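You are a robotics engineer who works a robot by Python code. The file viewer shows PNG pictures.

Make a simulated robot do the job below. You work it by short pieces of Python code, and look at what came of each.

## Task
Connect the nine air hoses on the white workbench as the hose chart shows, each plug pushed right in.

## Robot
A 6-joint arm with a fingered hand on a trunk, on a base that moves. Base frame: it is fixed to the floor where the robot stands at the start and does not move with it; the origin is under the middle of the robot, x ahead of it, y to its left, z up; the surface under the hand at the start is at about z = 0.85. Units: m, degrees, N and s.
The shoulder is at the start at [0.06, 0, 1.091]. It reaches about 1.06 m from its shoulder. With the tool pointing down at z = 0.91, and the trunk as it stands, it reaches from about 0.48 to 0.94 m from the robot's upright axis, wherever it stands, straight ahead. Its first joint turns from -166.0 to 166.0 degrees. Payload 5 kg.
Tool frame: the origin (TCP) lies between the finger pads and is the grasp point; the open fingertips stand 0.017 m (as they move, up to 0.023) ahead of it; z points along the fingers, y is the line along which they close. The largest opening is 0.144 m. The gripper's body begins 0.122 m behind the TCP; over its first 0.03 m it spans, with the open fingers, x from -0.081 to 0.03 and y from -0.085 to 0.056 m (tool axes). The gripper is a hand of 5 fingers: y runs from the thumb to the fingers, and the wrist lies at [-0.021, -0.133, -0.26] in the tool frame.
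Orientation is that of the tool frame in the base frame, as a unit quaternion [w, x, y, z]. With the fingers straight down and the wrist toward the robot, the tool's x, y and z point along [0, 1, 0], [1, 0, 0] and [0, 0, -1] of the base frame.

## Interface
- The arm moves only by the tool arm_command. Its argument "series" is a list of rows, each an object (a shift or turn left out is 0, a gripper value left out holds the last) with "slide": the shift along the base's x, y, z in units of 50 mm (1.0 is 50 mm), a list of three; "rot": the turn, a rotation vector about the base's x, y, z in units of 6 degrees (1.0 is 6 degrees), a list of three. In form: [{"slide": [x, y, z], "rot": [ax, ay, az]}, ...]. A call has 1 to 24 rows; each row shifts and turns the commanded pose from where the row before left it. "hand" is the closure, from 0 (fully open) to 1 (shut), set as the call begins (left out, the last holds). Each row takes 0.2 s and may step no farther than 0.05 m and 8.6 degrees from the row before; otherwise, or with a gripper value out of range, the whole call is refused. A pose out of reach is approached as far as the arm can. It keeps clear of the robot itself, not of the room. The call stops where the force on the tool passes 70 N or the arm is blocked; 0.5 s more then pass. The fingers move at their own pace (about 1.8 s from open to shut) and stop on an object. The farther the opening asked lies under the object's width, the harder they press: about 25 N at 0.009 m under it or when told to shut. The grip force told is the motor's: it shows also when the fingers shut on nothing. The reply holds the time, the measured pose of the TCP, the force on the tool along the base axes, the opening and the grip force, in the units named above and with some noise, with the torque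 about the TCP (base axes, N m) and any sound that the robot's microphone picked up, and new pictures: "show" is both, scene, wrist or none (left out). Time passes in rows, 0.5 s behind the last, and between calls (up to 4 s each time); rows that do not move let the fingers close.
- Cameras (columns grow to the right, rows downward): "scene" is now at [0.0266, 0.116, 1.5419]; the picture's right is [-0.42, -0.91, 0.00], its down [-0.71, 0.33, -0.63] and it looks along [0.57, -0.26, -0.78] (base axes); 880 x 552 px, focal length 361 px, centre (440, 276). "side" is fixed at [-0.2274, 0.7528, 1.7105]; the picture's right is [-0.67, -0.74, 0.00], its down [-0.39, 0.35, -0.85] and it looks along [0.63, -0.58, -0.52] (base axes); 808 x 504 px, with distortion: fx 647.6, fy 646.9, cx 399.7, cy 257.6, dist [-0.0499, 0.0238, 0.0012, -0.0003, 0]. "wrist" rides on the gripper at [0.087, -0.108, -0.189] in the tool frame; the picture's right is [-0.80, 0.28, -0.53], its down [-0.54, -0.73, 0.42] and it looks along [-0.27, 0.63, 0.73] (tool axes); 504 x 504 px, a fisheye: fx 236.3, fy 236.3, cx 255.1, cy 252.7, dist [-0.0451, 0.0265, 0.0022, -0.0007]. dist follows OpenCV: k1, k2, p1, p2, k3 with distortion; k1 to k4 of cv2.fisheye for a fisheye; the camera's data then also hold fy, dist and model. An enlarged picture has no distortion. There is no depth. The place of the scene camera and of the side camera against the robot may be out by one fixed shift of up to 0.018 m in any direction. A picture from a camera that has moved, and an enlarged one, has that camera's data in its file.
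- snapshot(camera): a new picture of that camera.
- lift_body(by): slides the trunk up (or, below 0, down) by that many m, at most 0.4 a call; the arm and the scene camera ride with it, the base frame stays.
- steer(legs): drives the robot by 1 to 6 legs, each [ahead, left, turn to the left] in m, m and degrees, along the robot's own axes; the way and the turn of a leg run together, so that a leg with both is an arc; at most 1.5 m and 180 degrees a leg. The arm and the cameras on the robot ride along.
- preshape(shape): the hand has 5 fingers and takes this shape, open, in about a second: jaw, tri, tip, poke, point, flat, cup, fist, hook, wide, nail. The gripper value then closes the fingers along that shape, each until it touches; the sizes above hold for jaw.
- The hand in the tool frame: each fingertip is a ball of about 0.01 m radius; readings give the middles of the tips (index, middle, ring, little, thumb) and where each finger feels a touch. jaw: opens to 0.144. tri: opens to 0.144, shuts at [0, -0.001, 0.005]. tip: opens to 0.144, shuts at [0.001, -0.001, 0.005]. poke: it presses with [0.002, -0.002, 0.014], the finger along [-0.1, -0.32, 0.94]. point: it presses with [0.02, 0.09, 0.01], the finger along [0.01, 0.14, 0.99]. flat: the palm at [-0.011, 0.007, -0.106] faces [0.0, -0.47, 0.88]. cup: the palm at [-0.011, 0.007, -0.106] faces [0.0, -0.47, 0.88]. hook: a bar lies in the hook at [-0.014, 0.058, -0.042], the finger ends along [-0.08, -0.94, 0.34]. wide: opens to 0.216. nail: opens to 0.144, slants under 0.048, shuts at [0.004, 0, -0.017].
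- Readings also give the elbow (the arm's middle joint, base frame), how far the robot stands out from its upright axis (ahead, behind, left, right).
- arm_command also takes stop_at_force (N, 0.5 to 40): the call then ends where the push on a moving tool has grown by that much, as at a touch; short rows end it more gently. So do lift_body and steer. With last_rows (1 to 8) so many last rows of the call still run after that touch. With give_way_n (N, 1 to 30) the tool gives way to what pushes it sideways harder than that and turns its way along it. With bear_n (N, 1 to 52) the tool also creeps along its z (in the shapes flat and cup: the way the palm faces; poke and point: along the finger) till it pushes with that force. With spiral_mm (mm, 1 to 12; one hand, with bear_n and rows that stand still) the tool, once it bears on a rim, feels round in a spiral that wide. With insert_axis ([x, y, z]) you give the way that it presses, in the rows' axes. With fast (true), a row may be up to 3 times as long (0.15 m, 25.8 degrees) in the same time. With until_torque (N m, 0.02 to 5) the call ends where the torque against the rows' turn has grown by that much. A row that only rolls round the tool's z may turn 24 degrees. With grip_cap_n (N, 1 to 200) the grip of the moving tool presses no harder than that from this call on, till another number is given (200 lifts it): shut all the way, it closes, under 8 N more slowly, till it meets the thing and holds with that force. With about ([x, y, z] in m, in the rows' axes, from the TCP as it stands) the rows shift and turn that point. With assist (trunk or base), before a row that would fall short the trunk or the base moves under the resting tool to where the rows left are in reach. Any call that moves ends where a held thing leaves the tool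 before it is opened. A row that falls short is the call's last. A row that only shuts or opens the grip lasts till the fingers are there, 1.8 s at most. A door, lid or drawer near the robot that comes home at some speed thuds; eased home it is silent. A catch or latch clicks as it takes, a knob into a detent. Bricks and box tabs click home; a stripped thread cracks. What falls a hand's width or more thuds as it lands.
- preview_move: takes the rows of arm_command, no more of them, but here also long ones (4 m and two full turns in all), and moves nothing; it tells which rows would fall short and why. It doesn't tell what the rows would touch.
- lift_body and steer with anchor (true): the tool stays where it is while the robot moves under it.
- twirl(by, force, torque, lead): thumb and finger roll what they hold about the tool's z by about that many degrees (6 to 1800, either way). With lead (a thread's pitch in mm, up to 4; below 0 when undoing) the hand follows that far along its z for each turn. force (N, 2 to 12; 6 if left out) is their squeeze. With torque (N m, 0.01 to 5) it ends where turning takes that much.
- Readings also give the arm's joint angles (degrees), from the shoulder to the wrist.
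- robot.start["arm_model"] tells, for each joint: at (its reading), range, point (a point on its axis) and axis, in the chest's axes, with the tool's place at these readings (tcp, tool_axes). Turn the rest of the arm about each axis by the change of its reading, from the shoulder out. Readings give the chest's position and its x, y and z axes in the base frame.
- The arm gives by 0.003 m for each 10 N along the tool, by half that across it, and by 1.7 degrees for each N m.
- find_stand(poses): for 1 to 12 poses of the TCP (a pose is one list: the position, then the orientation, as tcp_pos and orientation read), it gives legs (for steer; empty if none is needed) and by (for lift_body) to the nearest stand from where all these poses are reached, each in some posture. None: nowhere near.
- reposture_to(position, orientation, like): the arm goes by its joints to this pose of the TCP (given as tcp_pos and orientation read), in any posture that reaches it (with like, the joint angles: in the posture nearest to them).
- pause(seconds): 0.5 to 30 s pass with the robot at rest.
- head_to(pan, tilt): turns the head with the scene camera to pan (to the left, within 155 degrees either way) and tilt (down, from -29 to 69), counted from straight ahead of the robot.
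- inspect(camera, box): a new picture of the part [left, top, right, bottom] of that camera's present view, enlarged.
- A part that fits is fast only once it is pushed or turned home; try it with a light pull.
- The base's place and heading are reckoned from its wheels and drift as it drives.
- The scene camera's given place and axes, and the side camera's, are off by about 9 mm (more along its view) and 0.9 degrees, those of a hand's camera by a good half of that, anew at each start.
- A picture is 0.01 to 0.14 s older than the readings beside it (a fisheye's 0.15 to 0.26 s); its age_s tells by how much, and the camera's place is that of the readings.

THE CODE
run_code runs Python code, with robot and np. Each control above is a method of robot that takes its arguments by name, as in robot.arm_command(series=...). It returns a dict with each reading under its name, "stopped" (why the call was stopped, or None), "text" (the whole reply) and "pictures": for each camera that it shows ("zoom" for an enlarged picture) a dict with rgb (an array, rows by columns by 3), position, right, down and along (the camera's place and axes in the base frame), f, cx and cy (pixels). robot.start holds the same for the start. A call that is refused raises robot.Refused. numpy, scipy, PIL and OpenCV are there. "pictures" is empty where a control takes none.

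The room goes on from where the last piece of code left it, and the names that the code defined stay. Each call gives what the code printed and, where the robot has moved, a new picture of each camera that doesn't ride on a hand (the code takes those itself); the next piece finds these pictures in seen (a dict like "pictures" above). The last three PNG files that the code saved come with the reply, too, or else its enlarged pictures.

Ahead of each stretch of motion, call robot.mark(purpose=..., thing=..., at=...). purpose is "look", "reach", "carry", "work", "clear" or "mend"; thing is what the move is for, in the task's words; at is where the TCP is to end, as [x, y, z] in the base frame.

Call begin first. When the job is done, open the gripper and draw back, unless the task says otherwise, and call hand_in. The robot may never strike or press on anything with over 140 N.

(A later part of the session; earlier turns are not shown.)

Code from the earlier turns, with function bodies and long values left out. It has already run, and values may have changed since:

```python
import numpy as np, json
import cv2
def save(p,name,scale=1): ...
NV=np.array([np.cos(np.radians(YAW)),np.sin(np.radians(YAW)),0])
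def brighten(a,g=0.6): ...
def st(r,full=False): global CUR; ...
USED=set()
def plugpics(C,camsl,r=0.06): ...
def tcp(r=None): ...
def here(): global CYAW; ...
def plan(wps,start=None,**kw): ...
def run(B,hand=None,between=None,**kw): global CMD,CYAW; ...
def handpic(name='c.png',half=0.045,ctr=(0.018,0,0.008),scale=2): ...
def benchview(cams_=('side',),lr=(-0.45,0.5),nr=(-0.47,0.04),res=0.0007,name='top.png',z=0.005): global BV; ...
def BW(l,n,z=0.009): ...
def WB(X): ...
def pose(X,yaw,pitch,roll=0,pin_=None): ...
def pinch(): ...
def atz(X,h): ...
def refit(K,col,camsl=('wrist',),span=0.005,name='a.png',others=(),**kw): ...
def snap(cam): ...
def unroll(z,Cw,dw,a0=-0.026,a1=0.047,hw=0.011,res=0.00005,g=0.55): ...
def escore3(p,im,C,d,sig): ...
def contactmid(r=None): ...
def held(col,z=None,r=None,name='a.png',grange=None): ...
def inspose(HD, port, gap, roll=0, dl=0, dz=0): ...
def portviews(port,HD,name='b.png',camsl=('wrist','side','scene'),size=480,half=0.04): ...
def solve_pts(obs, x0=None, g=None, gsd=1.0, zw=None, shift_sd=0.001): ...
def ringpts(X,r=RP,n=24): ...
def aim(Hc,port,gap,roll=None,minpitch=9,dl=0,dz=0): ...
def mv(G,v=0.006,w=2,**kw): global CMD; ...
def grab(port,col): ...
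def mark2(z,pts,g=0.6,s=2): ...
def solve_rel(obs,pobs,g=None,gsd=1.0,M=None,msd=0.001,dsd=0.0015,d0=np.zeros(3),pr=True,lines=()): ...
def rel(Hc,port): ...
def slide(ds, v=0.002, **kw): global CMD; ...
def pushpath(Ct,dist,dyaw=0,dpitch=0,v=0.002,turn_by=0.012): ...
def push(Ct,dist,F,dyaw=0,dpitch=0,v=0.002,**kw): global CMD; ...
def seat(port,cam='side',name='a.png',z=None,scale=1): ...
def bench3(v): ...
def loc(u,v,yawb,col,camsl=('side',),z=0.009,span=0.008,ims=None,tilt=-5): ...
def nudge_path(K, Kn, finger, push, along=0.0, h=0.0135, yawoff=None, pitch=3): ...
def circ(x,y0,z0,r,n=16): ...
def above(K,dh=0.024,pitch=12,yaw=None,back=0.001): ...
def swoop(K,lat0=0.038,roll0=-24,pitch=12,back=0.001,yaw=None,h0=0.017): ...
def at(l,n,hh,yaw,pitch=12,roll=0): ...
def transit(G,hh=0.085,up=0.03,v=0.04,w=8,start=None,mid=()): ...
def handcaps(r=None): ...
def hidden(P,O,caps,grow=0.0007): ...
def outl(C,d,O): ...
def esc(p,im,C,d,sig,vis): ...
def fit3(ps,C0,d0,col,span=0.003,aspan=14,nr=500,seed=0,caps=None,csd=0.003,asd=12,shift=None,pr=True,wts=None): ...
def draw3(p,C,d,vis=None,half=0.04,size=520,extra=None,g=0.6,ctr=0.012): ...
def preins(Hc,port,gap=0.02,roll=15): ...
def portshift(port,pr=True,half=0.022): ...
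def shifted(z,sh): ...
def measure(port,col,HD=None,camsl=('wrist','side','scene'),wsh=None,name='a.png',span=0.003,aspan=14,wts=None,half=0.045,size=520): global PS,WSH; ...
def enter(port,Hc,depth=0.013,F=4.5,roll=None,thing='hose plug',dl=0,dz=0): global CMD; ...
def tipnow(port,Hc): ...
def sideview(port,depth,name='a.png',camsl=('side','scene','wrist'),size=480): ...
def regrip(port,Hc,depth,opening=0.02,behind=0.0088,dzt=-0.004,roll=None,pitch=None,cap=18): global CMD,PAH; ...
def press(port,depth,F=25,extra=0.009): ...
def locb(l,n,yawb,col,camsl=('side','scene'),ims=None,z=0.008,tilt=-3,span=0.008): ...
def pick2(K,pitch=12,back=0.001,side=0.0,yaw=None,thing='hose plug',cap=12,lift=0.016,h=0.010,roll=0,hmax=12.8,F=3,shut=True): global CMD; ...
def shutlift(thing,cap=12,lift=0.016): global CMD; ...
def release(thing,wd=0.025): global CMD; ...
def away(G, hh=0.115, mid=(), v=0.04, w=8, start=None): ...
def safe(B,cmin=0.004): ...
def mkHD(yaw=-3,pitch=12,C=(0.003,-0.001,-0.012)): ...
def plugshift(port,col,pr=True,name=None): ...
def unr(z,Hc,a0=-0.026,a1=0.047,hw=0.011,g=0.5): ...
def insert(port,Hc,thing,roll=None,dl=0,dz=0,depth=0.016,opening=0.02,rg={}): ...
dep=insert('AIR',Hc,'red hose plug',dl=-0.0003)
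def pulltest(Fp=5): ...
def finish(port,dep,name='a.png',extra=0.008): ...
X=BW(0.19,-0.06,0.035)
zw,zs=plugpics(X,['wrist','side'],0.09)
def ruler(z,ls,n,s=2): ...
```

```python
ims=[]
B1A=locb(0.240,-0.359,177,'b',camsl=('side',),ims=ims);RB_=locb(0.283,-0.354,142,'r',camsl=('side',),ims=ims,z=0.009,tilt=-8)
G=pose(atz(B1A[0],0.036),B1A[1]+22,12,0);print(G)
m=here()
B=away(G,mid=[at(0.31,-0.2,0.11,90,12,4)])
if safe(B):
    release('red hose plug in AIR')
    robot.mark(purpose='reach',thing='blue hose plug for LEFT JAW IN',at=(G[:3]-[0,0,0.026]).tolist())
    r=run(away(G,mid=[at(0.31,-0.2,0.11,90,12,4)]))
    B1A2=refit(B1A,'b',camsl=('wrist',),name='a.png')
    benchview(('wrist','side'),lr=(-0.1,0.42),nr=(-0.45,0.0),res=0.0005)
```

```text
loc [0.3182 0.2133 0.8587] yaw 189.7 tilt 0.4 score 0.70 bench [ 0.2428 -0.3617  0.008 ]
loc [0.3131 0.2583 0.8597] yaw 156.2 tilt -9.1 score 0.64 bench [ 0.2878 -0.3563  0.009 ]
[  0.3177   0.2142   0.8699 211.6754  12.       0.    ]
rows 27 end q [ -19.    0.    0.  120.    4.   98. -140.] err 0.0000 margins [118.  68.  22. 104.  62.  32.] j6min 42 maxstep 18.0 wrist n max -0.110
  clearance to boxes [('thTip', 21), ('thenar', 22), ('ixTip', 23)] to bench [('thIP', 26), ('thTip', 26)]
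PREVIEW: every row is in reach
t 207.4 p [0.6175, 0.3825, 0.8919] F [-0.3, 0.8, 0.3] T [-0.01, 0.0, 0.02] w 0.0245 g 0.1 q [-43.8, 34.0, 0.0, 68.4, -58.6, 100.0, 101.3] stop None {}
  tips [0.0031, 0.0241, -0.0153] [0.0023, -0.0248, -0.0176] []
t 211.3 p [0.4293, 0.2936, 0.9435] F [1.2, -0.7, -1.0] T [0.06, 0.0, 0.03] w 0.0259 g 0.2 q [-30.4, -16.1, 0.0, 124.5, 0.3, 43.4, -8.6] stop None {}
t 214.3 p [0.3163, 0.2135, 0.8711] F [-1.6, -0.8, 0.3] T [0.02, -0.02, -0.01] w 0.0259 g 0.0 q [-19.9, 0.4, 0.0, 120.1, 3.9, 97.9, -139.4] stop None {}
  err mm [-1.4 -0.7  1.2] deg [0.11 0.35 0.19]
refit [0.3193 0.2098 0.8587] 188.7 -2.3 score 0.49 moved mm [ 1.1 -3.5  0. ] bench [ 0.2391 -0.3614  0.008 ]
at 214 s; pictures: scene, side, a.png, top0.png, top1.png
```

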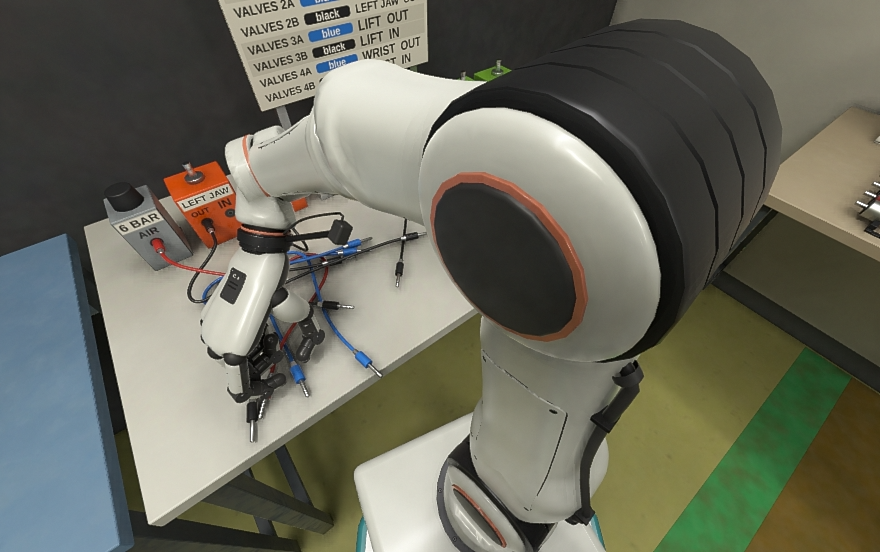

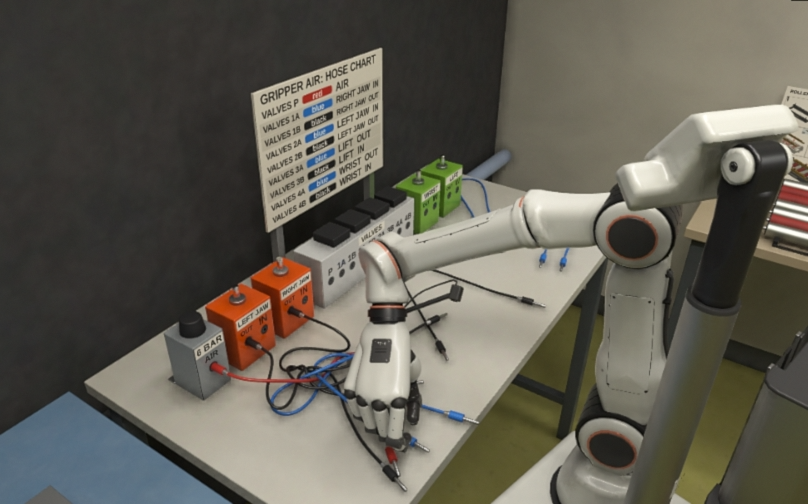

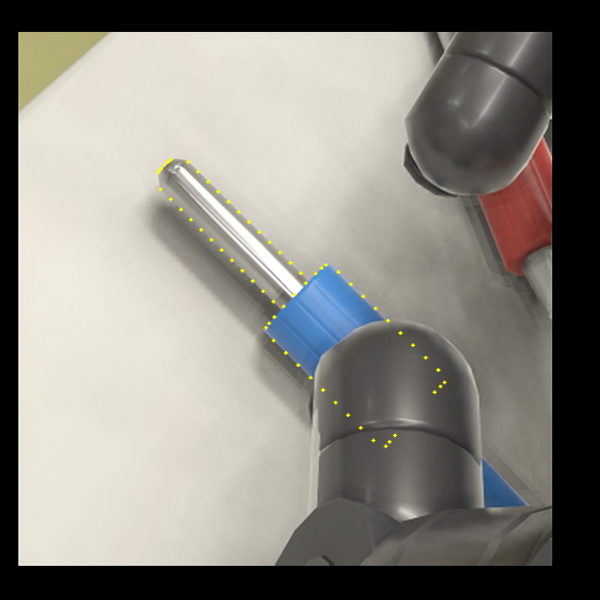

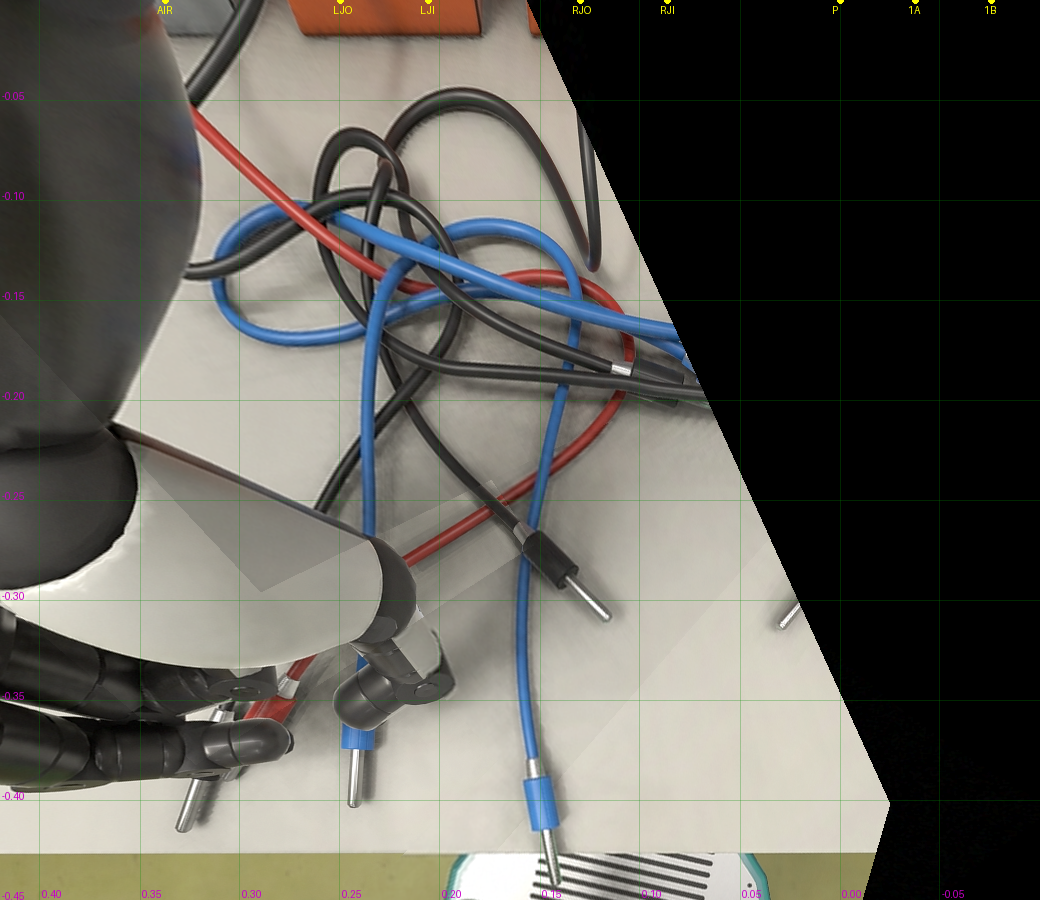

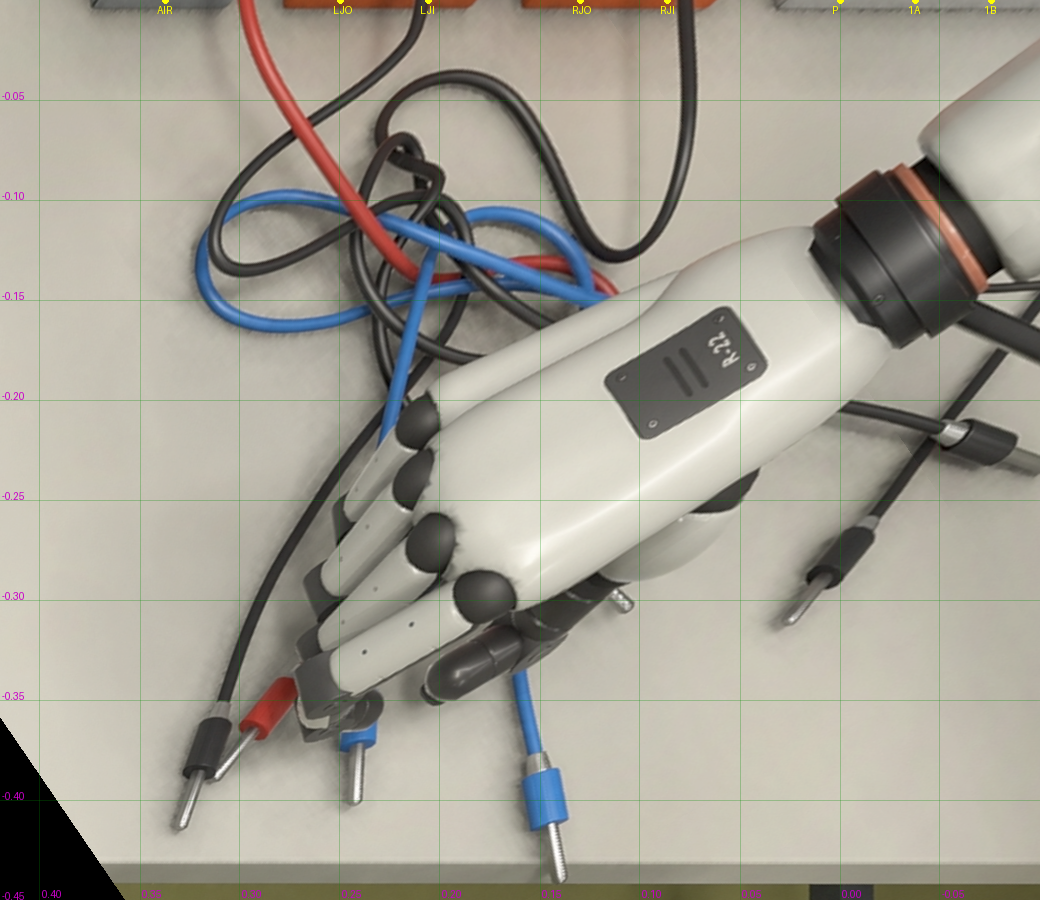

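```python
K=(B1A2[0]+[0,0.0005,0],189.3,0)
ok=pick2(K,yaw=211,back=0.0,thing='blue hose plug for LEFT JAW IN')
handpic('b.png',half=0.06,ctr=(0.012,-0.01,-0.012),scale=1)
```

```text
t 216.8 p [0.3179, 0.2106, 0.8435] F [0.3, 0.4, 0.5] T [0.0, 0.01, -0.01] w 0.0254 g 0.1 q [-19.0, 2.2, 0.0, 122.3, 6.5, 93.4, -140.3] stop stopped in row 9: the force on the tool changed by as much as was asked; the commanded pose now lies on the row's line, as far along as the tool got {'touch': [[-0.002, 0.0157, -0.0069], None, None, None, None]}
  >> ['touch: [[-0.002, 0.0157, -0.0069], -, -, -, -]']
  tip heights [9.0, 10.5] pinch off [-0.9 -0.5]
t 219.1 p [0.3183, 0.2089, 0.8439] F [-0.4, 0.3, 3.9] T [0.01, 0.01, -0.04] w 0.0111 g 5.5 q [-18.9, 2.3, 0.0, 122.4, 6.5, 93.2, -140.4] stop None {'touch': [[0.0038, 0.0076, -0.0114], None, None, None, [-0.0007, -0.01, -0.0135]]}
  tips [0.0037, 0.0145, -0.0165] [0.0028, -0.0195, -0.018] ['touch: [[0.0038, 0.0076, -0.0114], -, -, -, [-0.0007, -0.01, -0.0135]]']
t 219.9 p [0.3179, 0.2116, 0.8572] F [0.6, -0.4, 0.2] T [0.0, 0.02, -0.04] w 0.0066 g 11.6 q [-19.0, 1.1, 0.0, 121.4, 5.3, 95.6, -140.1] stop None {'touch': [[0.0046, 0.0047, -0.01], None, None, None, [0.0, -0.008, -0.0103]]}
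  >> ['touch: [[0.0046, 0.0047, -0.01], -, -, -, [0.0, -0.008, -0.0103]]']
  err mm [-0.4  2.7 -2.7] deg [0. 0. 0.]
at 220 s; pictures: scene, side, a.png, b.png
```

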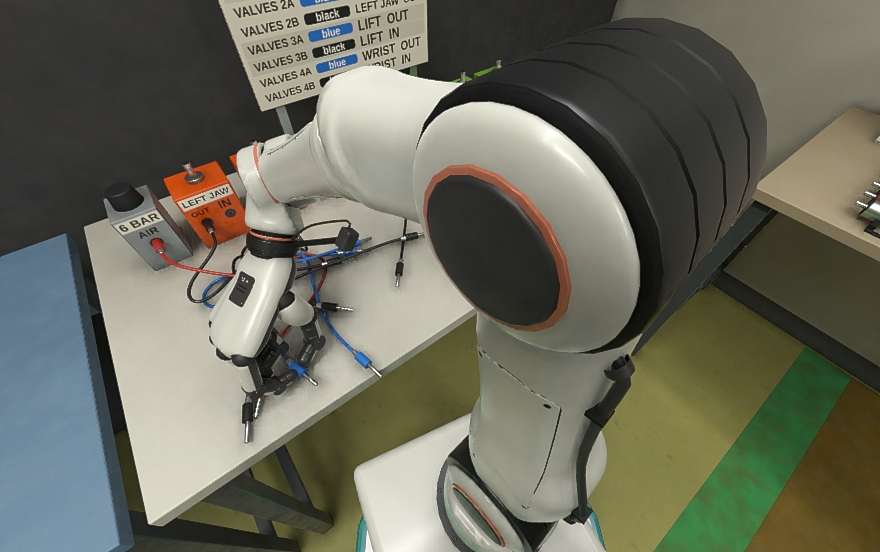

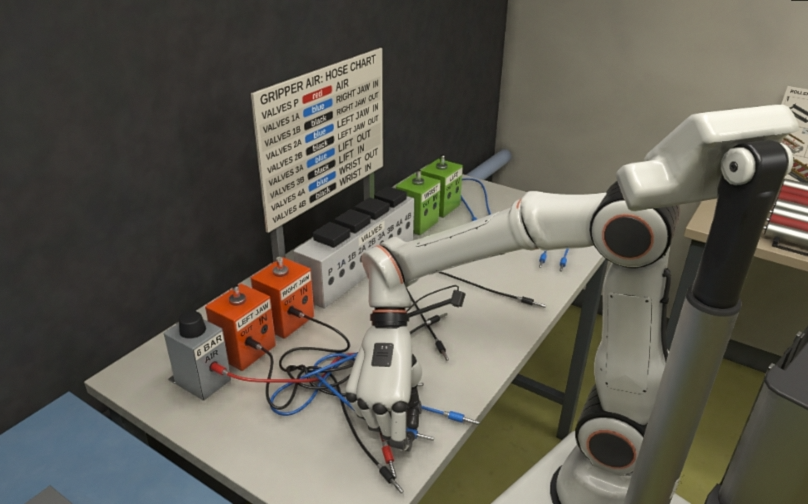

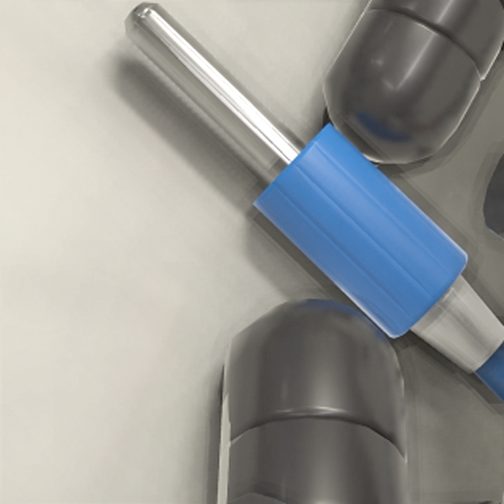

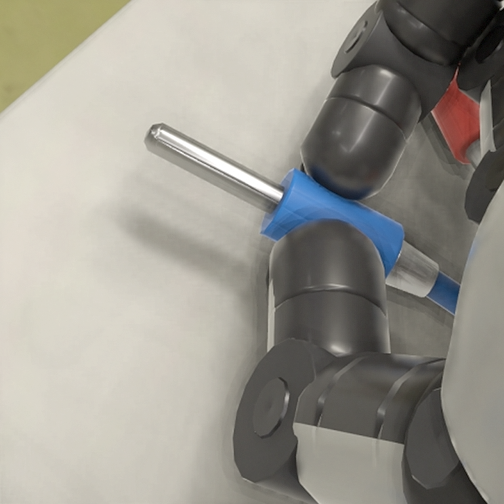

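```python
W=[at(0.272,-0.386,0.042,203),at(0.335,-0.378,0.05,180),at(0.39,-0.335,0.06,157),at(0.425,-0.265,0.075,135)]
B=plan(W,v=0.02,w=6.5)
if safe(B):
    robot.mark(purpose='carry',thing='blue hose (out from under the red end, to LEFT JAW IN)',at=W[-1][:3].tolist())
    r=run(B)
    benchview(('side','scene'),lr=(-0.2,0.48),nr=(-0.49,0.02),res=0.0007)
    handpic('b.png',half=0.06,ctr=(0.012,-0.01,-0.012),scale=1)
```

```text
rows 15 end q [-44.  -8.   0. 123.  12.  33. -20.] err 0.0000 margins [120.  70.  15. 134.  68.  32.] j6min 33 maxstep 11.0 wrist n max -0.251
  clearance to boxes [('lit', 177), ('ring', 190), ('mid', 202)] to bench [('thIP', 15), ('thTip', 15)]
PREVIEW: every row is in reach
t 226.5 p [0.3718, 0.4142, 0.9078] F [-1.1, 0.3, -0.2] T [-0.06, 0.04, 0.0] w 0.0059 g 4.8 q [-44.6, -7.7, 0.0, 123.1, 12.2, 33.1, -19.5] stop None {'touch': [[0.0024, 0.0053, -0.0105], [-0.0097, 0.037, -0.0348], None, None, [-0.0004, -0.008, -0.009]]}
  >> ['touch: [[0.0024, 0.0053, -0.0105], [-0.0097, 0.037, -0.0348], -, -, [-0.0004, -0.008, -0.009]]']
  err mm [ 0.3  0.7 -1.1] deg [-0.18  0.05  0.04]
at 228 s; pictures: scene, side, top0.png, top1.png, b.png
```

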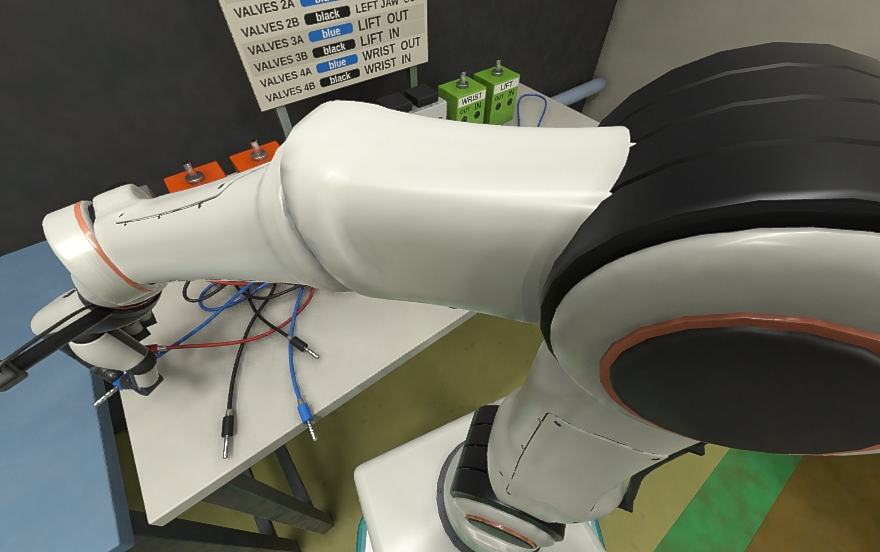

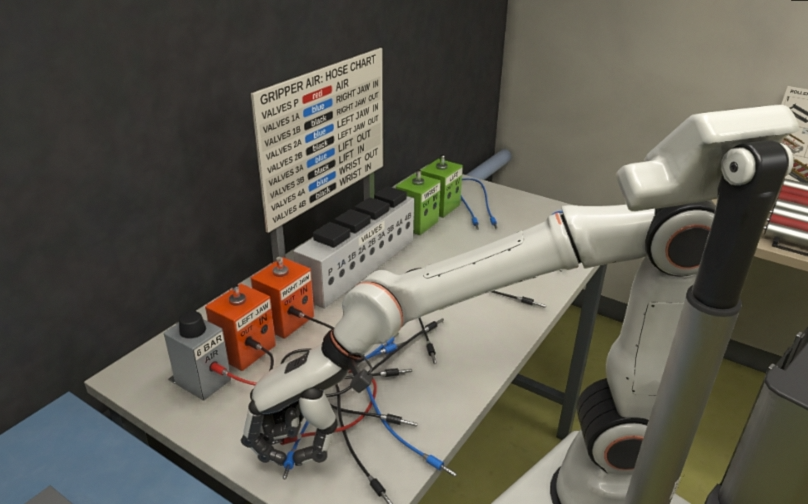

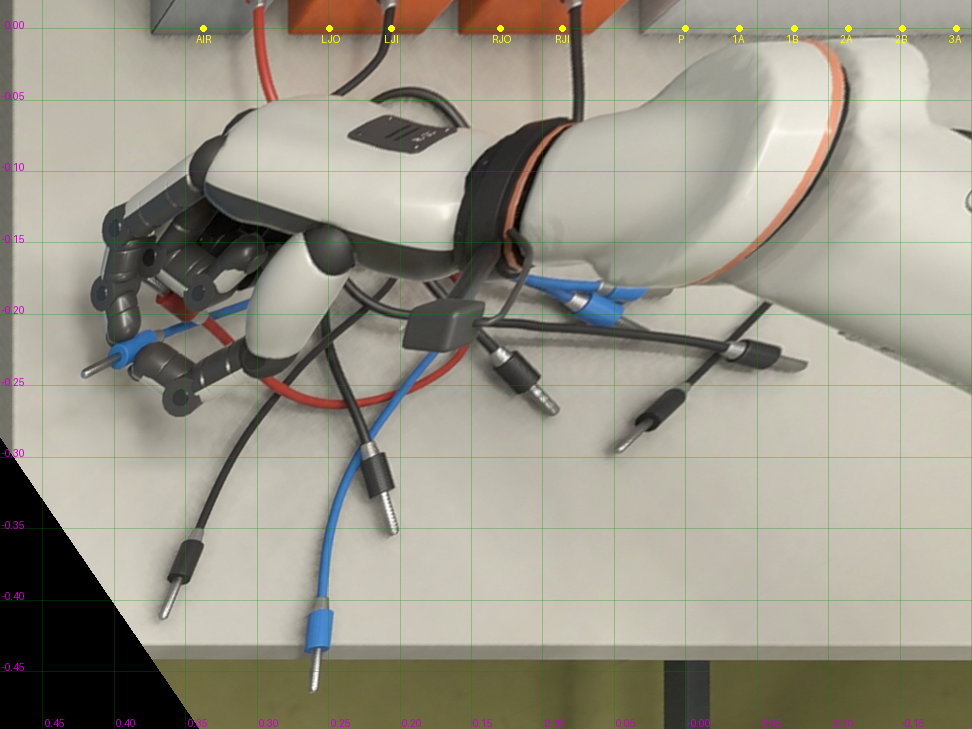

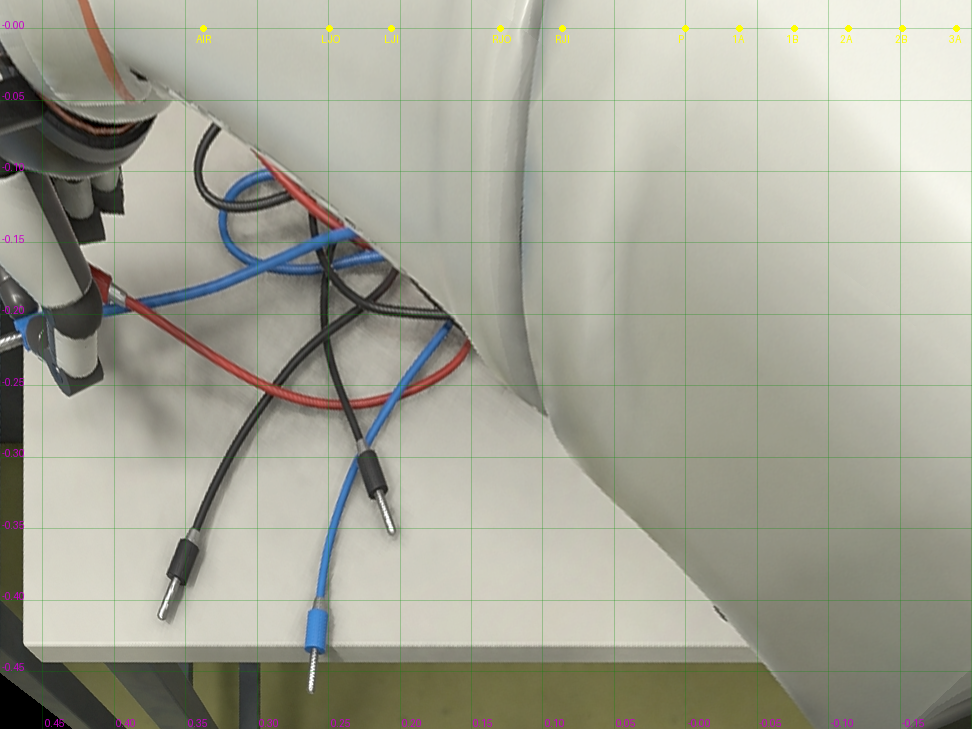

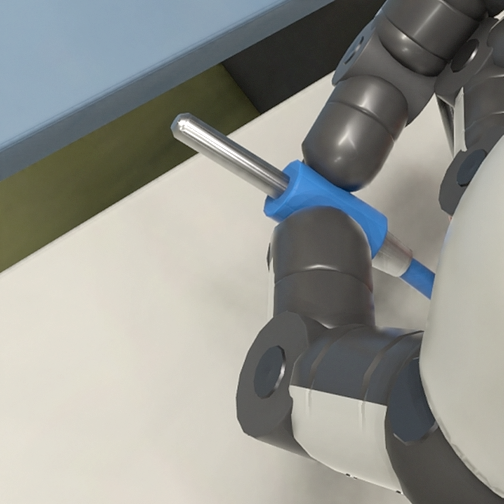

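```python
p,R=tcp();X=p+R@[-0.02,0,-0.015]
zs=plugpics(X,['side','scene'],0.06)
save(brighten(zs[0]['rgb'],0.6),'a.png',1.7);save(brighten(zs[1]['rgb'],0.6),'b.png',1.4)
r=st(robot.pause(seconds=0.5))
```

```text
t 228.2 p [0.3714, 0.4139, 0.9077] F [-0.1, -0.1, 0.3] T [0.03, 0.01, 0.0] w 0.0072 g 5.7 q [-44.7, -7.8, 0.0, 123.2, 12.0, 32.9, -19.4] stop None {'touch': [[0.0035, 0.0056, -0.0115], None, None, None, [-0.0007, -0.0081, -0.0088]]}
at 228 s; pictures: scene, side, a.png, b.png
```

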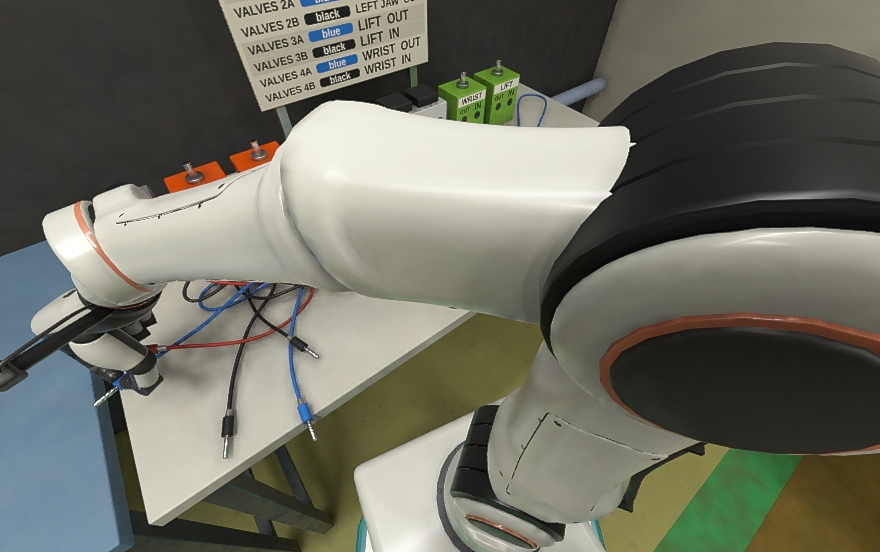

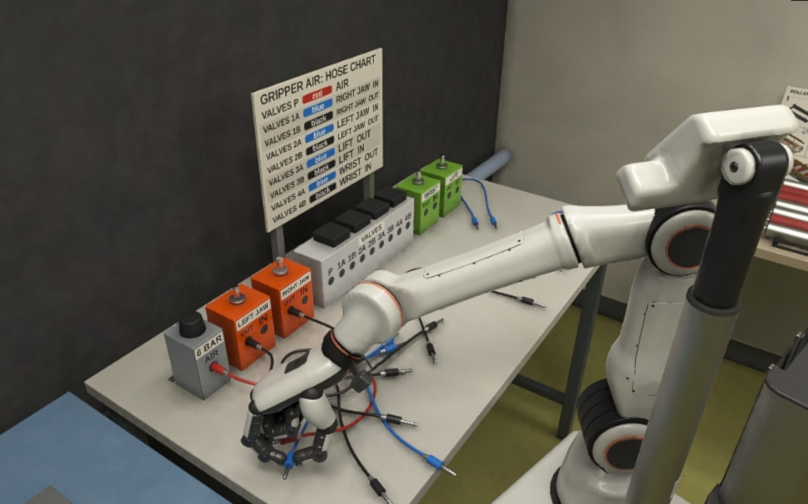

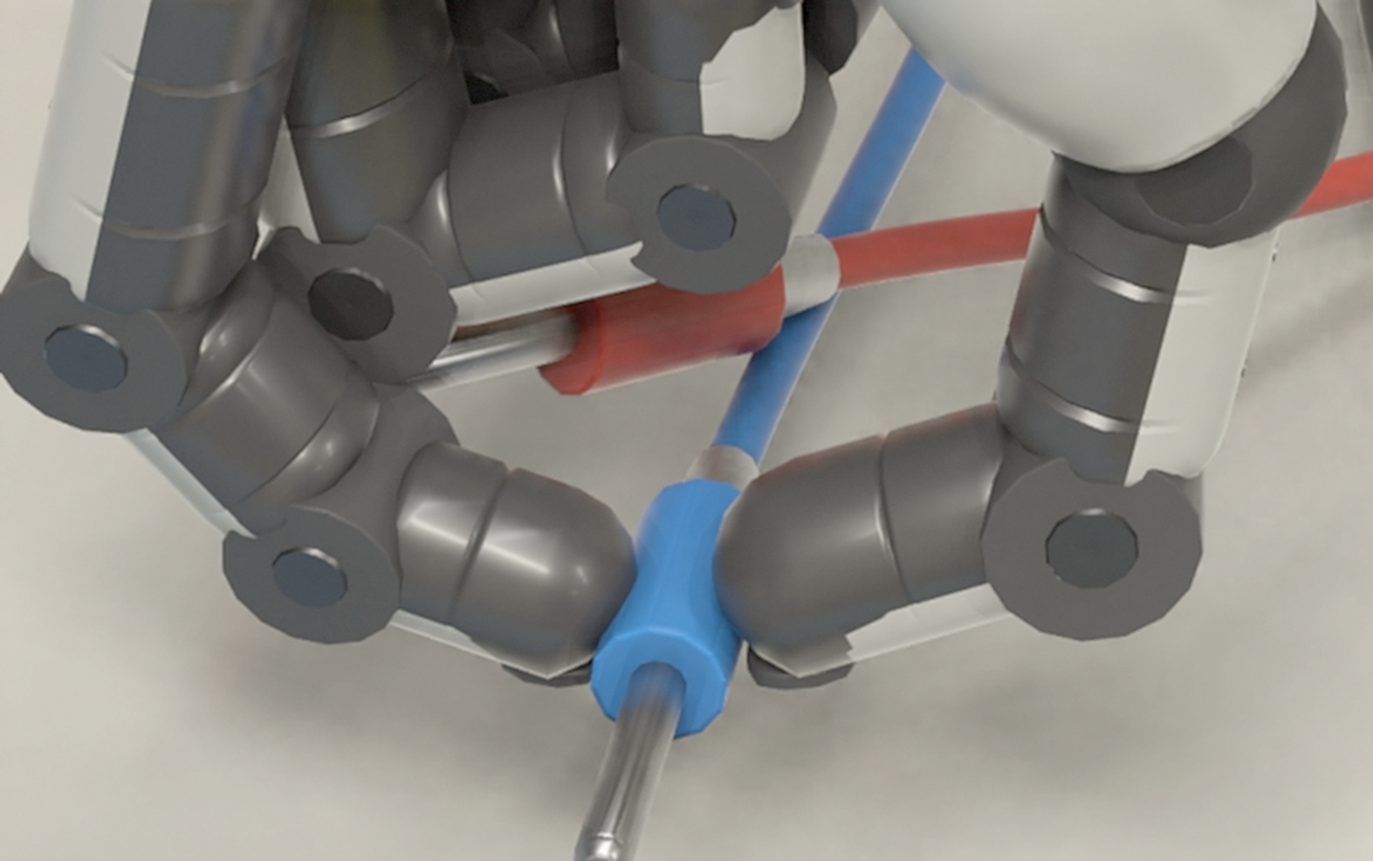

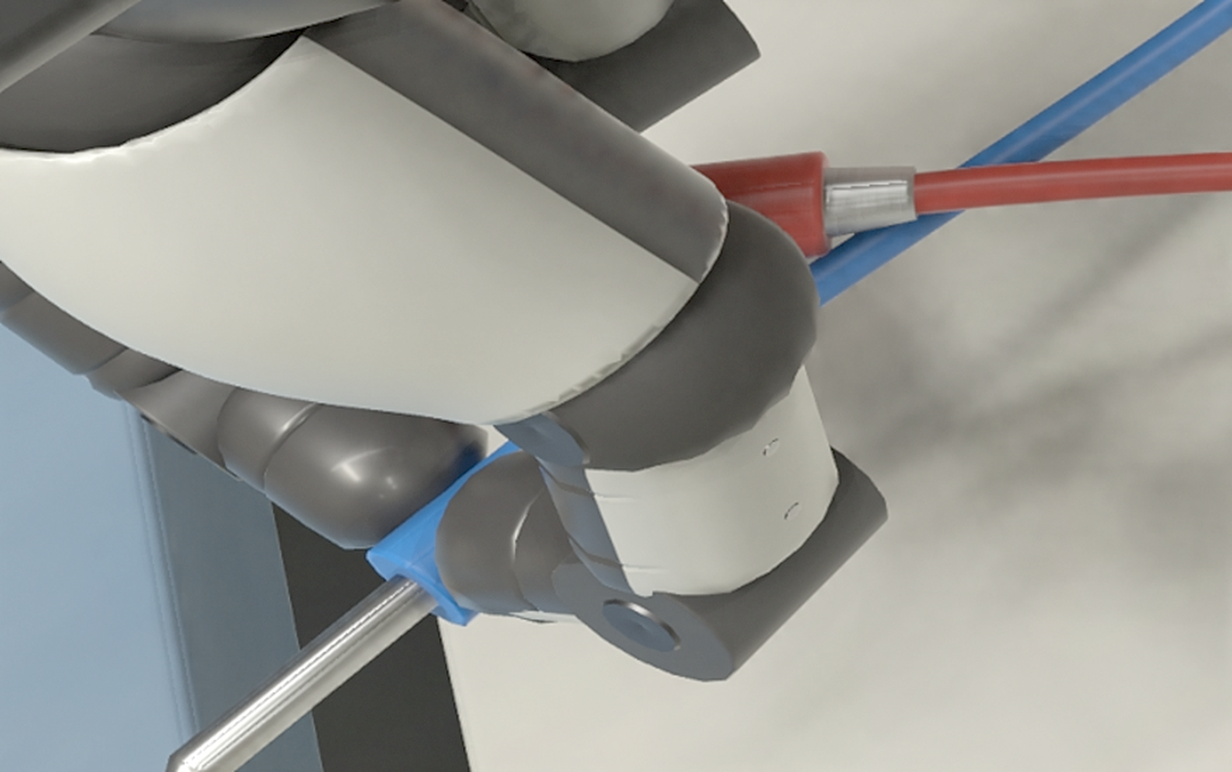

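```python
W=[at(0.408,-0.245,0.045,130),at(0.402,-0.238,0.022,128)]
B=plan(W,v=0.012,w=5)
robot.mark(purpose='mend',thing='blue hose plug (lay it down, the red end is caught on its hose)',at=W[-1][:3].tolist())
if safe(B):
    r=run(B)
    m=here();r=run(plan([m-[0,0,0.011,0,0,0]],v=0.004,ease=False),stop_at_force=2.5)
    print(WB(pinch()))
    p,R=tcp();X=p+R@[-0.02,0,-0.015];zs=plugpics(X,['side'],0.07);save(brighten(zs[0]['rgb'],0.6),'a.png',1.3)
```

```text
rows 7 end q [-42.  -4.   0. 127.  16.  23. -16.] err 0.0000 margins [120.  76.  20. 148. 131. 152.] j6min 23 maxstep 2.0 wrist n max -0.326
  clearance to boxes [('lit', 156), ('ring', 163), ('mid', 170)] to bench [('thIP', 12), ('thTip', 12)]
PREVIEW: every row is in reach
t 230.0 p [0.4017, 0.3977, 0.8552] F [-1.0, 0.4, 0.2] T [-0.02, -0.01, -0.01] w 0.0071 g 4.9 q [-42.1, -3.6, 0.0, 126.8, 15.1, 23.2, -15.0] stop None {'touch': [[0.0021, 0.0063, -0.0095], None, None, None, [0.0007, -0.0083, -0.01]]}
  >> ['touch: [[0.0021, 0.0063, -0.0095], -, -, -, [0.0007, -0.0083, -0.01]]']
  err mm [-1.4  0.5 -0.7] deg [-0.08 -0.09  0.2 ]
t 231.2 p [0.4015, 0.3986, 0.852] F [-0.4, 1.0, 0.9] T [-0.01, -0.01, 0.01] w 0.006 g 6.4 q [-42.3, -3.3, 0.0, 127.0, 15.4, 22.5, -14.9] stop stopped in row 3: the force on the tool changed by as much as was asked; the commanded pose now lies on the row's line, as far along as the tool got {'touch': [[0.0001, 0.007, -0.0092], None, None, None, [0.0006, -0.0081, -0.0088]]}
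  >> ['touch: [[0.0001, 0.007, -0.0092], -, -, -, [0.0006, -0.0081, -0.0088]]']
[ 0.4038 -0.2392  0.0181]
at 231 s; pictures: scene, side, a.png
```

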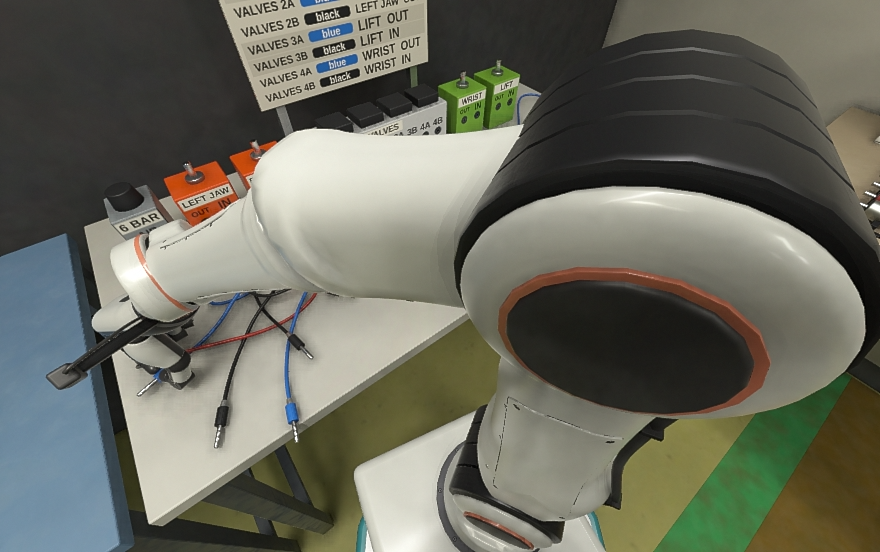

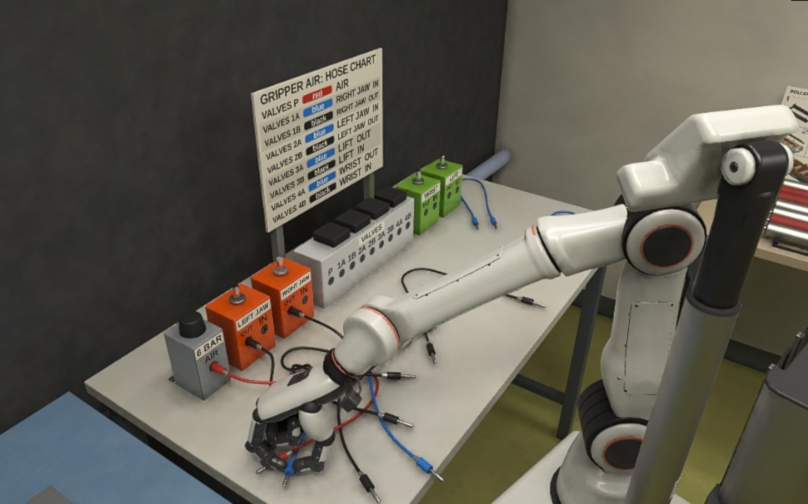

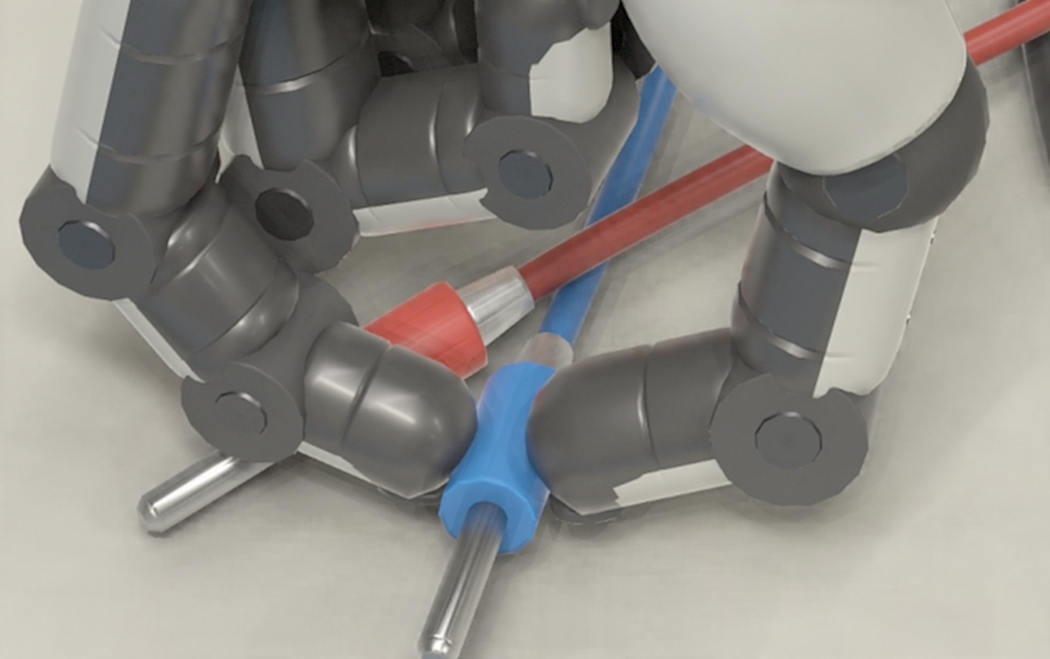

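```python
m=here();G=at(0.13,-0.27,0.12,0,12,0)
B=plan([m+[0,0,0.03,0,0,0],at(0.36,-0.24,0.10,110),at(0.24,-0.24,0.125,55),G])
if safe(B):
    release('blue hose plug')
    robot.mark(purpose='reach',thing='black hose plug (to draw it out of the heap)',at=BW(0.117,-0.24).tolist())
    r=run(plan([here()+[0,0,0.03,0,0,0],at(0.36,-0.24,0.10,110),at(0.24,-0.24,0.125,55),G]))
    benchview(('wrist','side'),lr=(-0.15,0.47),nr=(-0.47,0.0),res=0.0005)
```

```text
rows 18 end q [-41.  -8.   0. 116. -70. 109. 105.] err 0.0000 margins [116.  65.  20.  94.  55.  67.] j6min 22 maxstep 16.0 wrist n max -0.313
  clearance to boxes [('lit', 157), ('ring', 164), ('ixPIP', 166)] to bench [('thIP', 8), ('thTip', 8)]
PREVIEW: every row is in reach
t 232.9 p [0.4017, 0.3969, 0.8518] F [0.5, -0.1, 0.5] T [-0.01, 0.0, -0.01] w 0.0257 g 0.0 q [-42.1, -3.4, 0.0, 127.1, 15.6, 22.6, -15.3] stop None {}
  tips [0.0029, 0.0224, -0.0162] [0.0028, -0.0242, -0.0179] []
t 237.1 p [0.4342, 0.1234, 0.9555] F [0.1, -0.4, -0.6] T [-0.02, 0.04, -0.02] w 0.0257 g 0.0 q [-40.6, -7.7, 0.0, 116.3, -69.8, 109.5, 105.2] stop None {}
  err mm [ 1.  -0.   1.6] deg [-0.13  0.29 -0.1 ]
at 237 s; pictures: scene, side, top0.png, top1.png
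```

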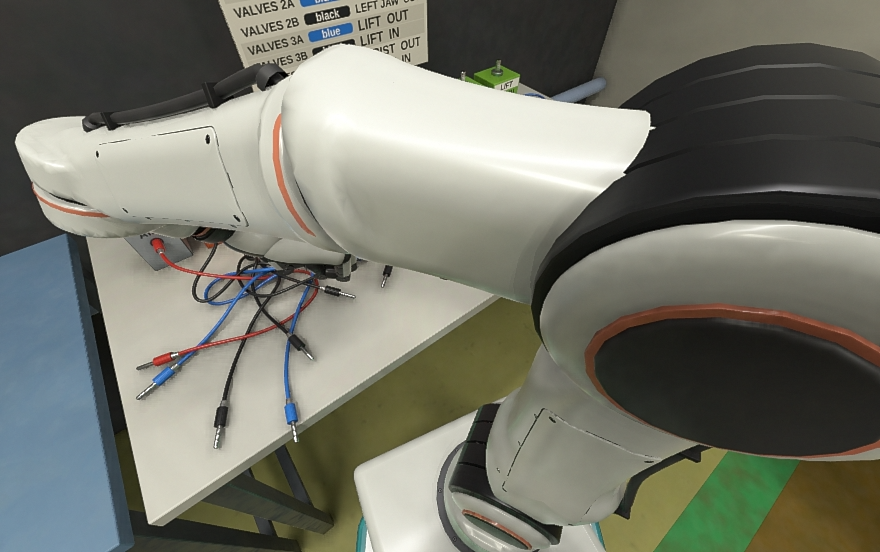

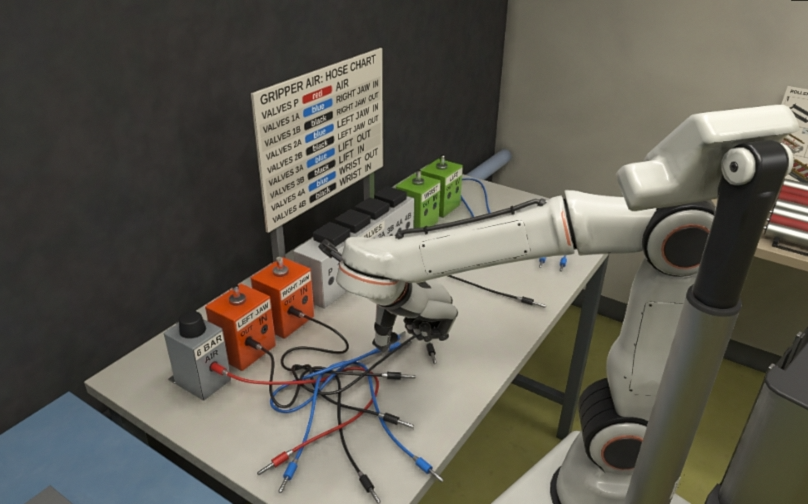

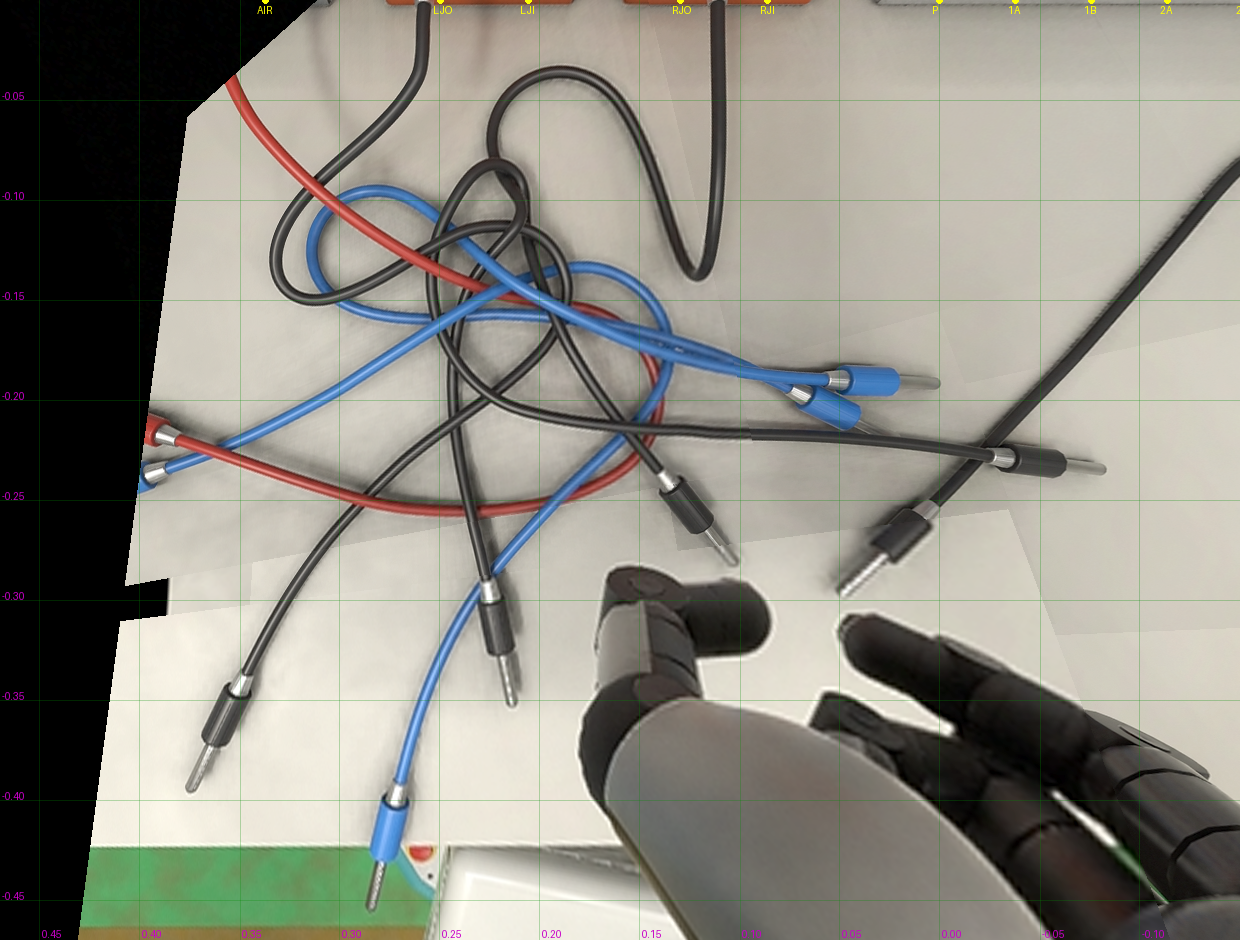

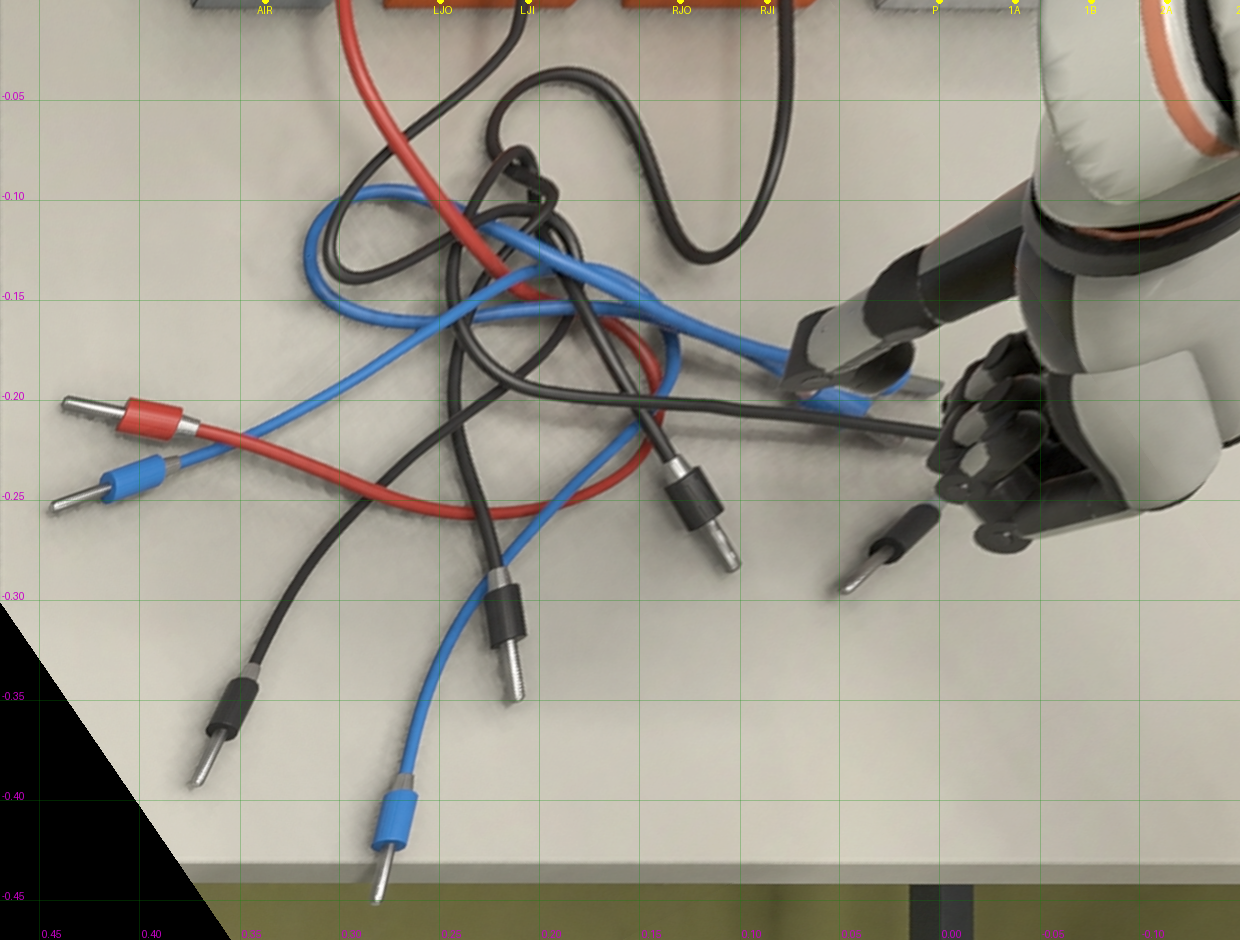

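```python
benchview(('wrist',),lr=(0.12,0.30),nr=(-0.23,-0.06),res=0.00016,z=0.015)
z=plugpics(BW(0.215,-0.125,0.02),['scene','side'],0.06)
save(brighten(z[0]['rgb'],0.55),'a.png',1.3);save(brighten(z[1]['rgb'],0.55),'b.png',1.5)
```

```text
at 237 s; pictures: top0.png, a.png, b.png
```

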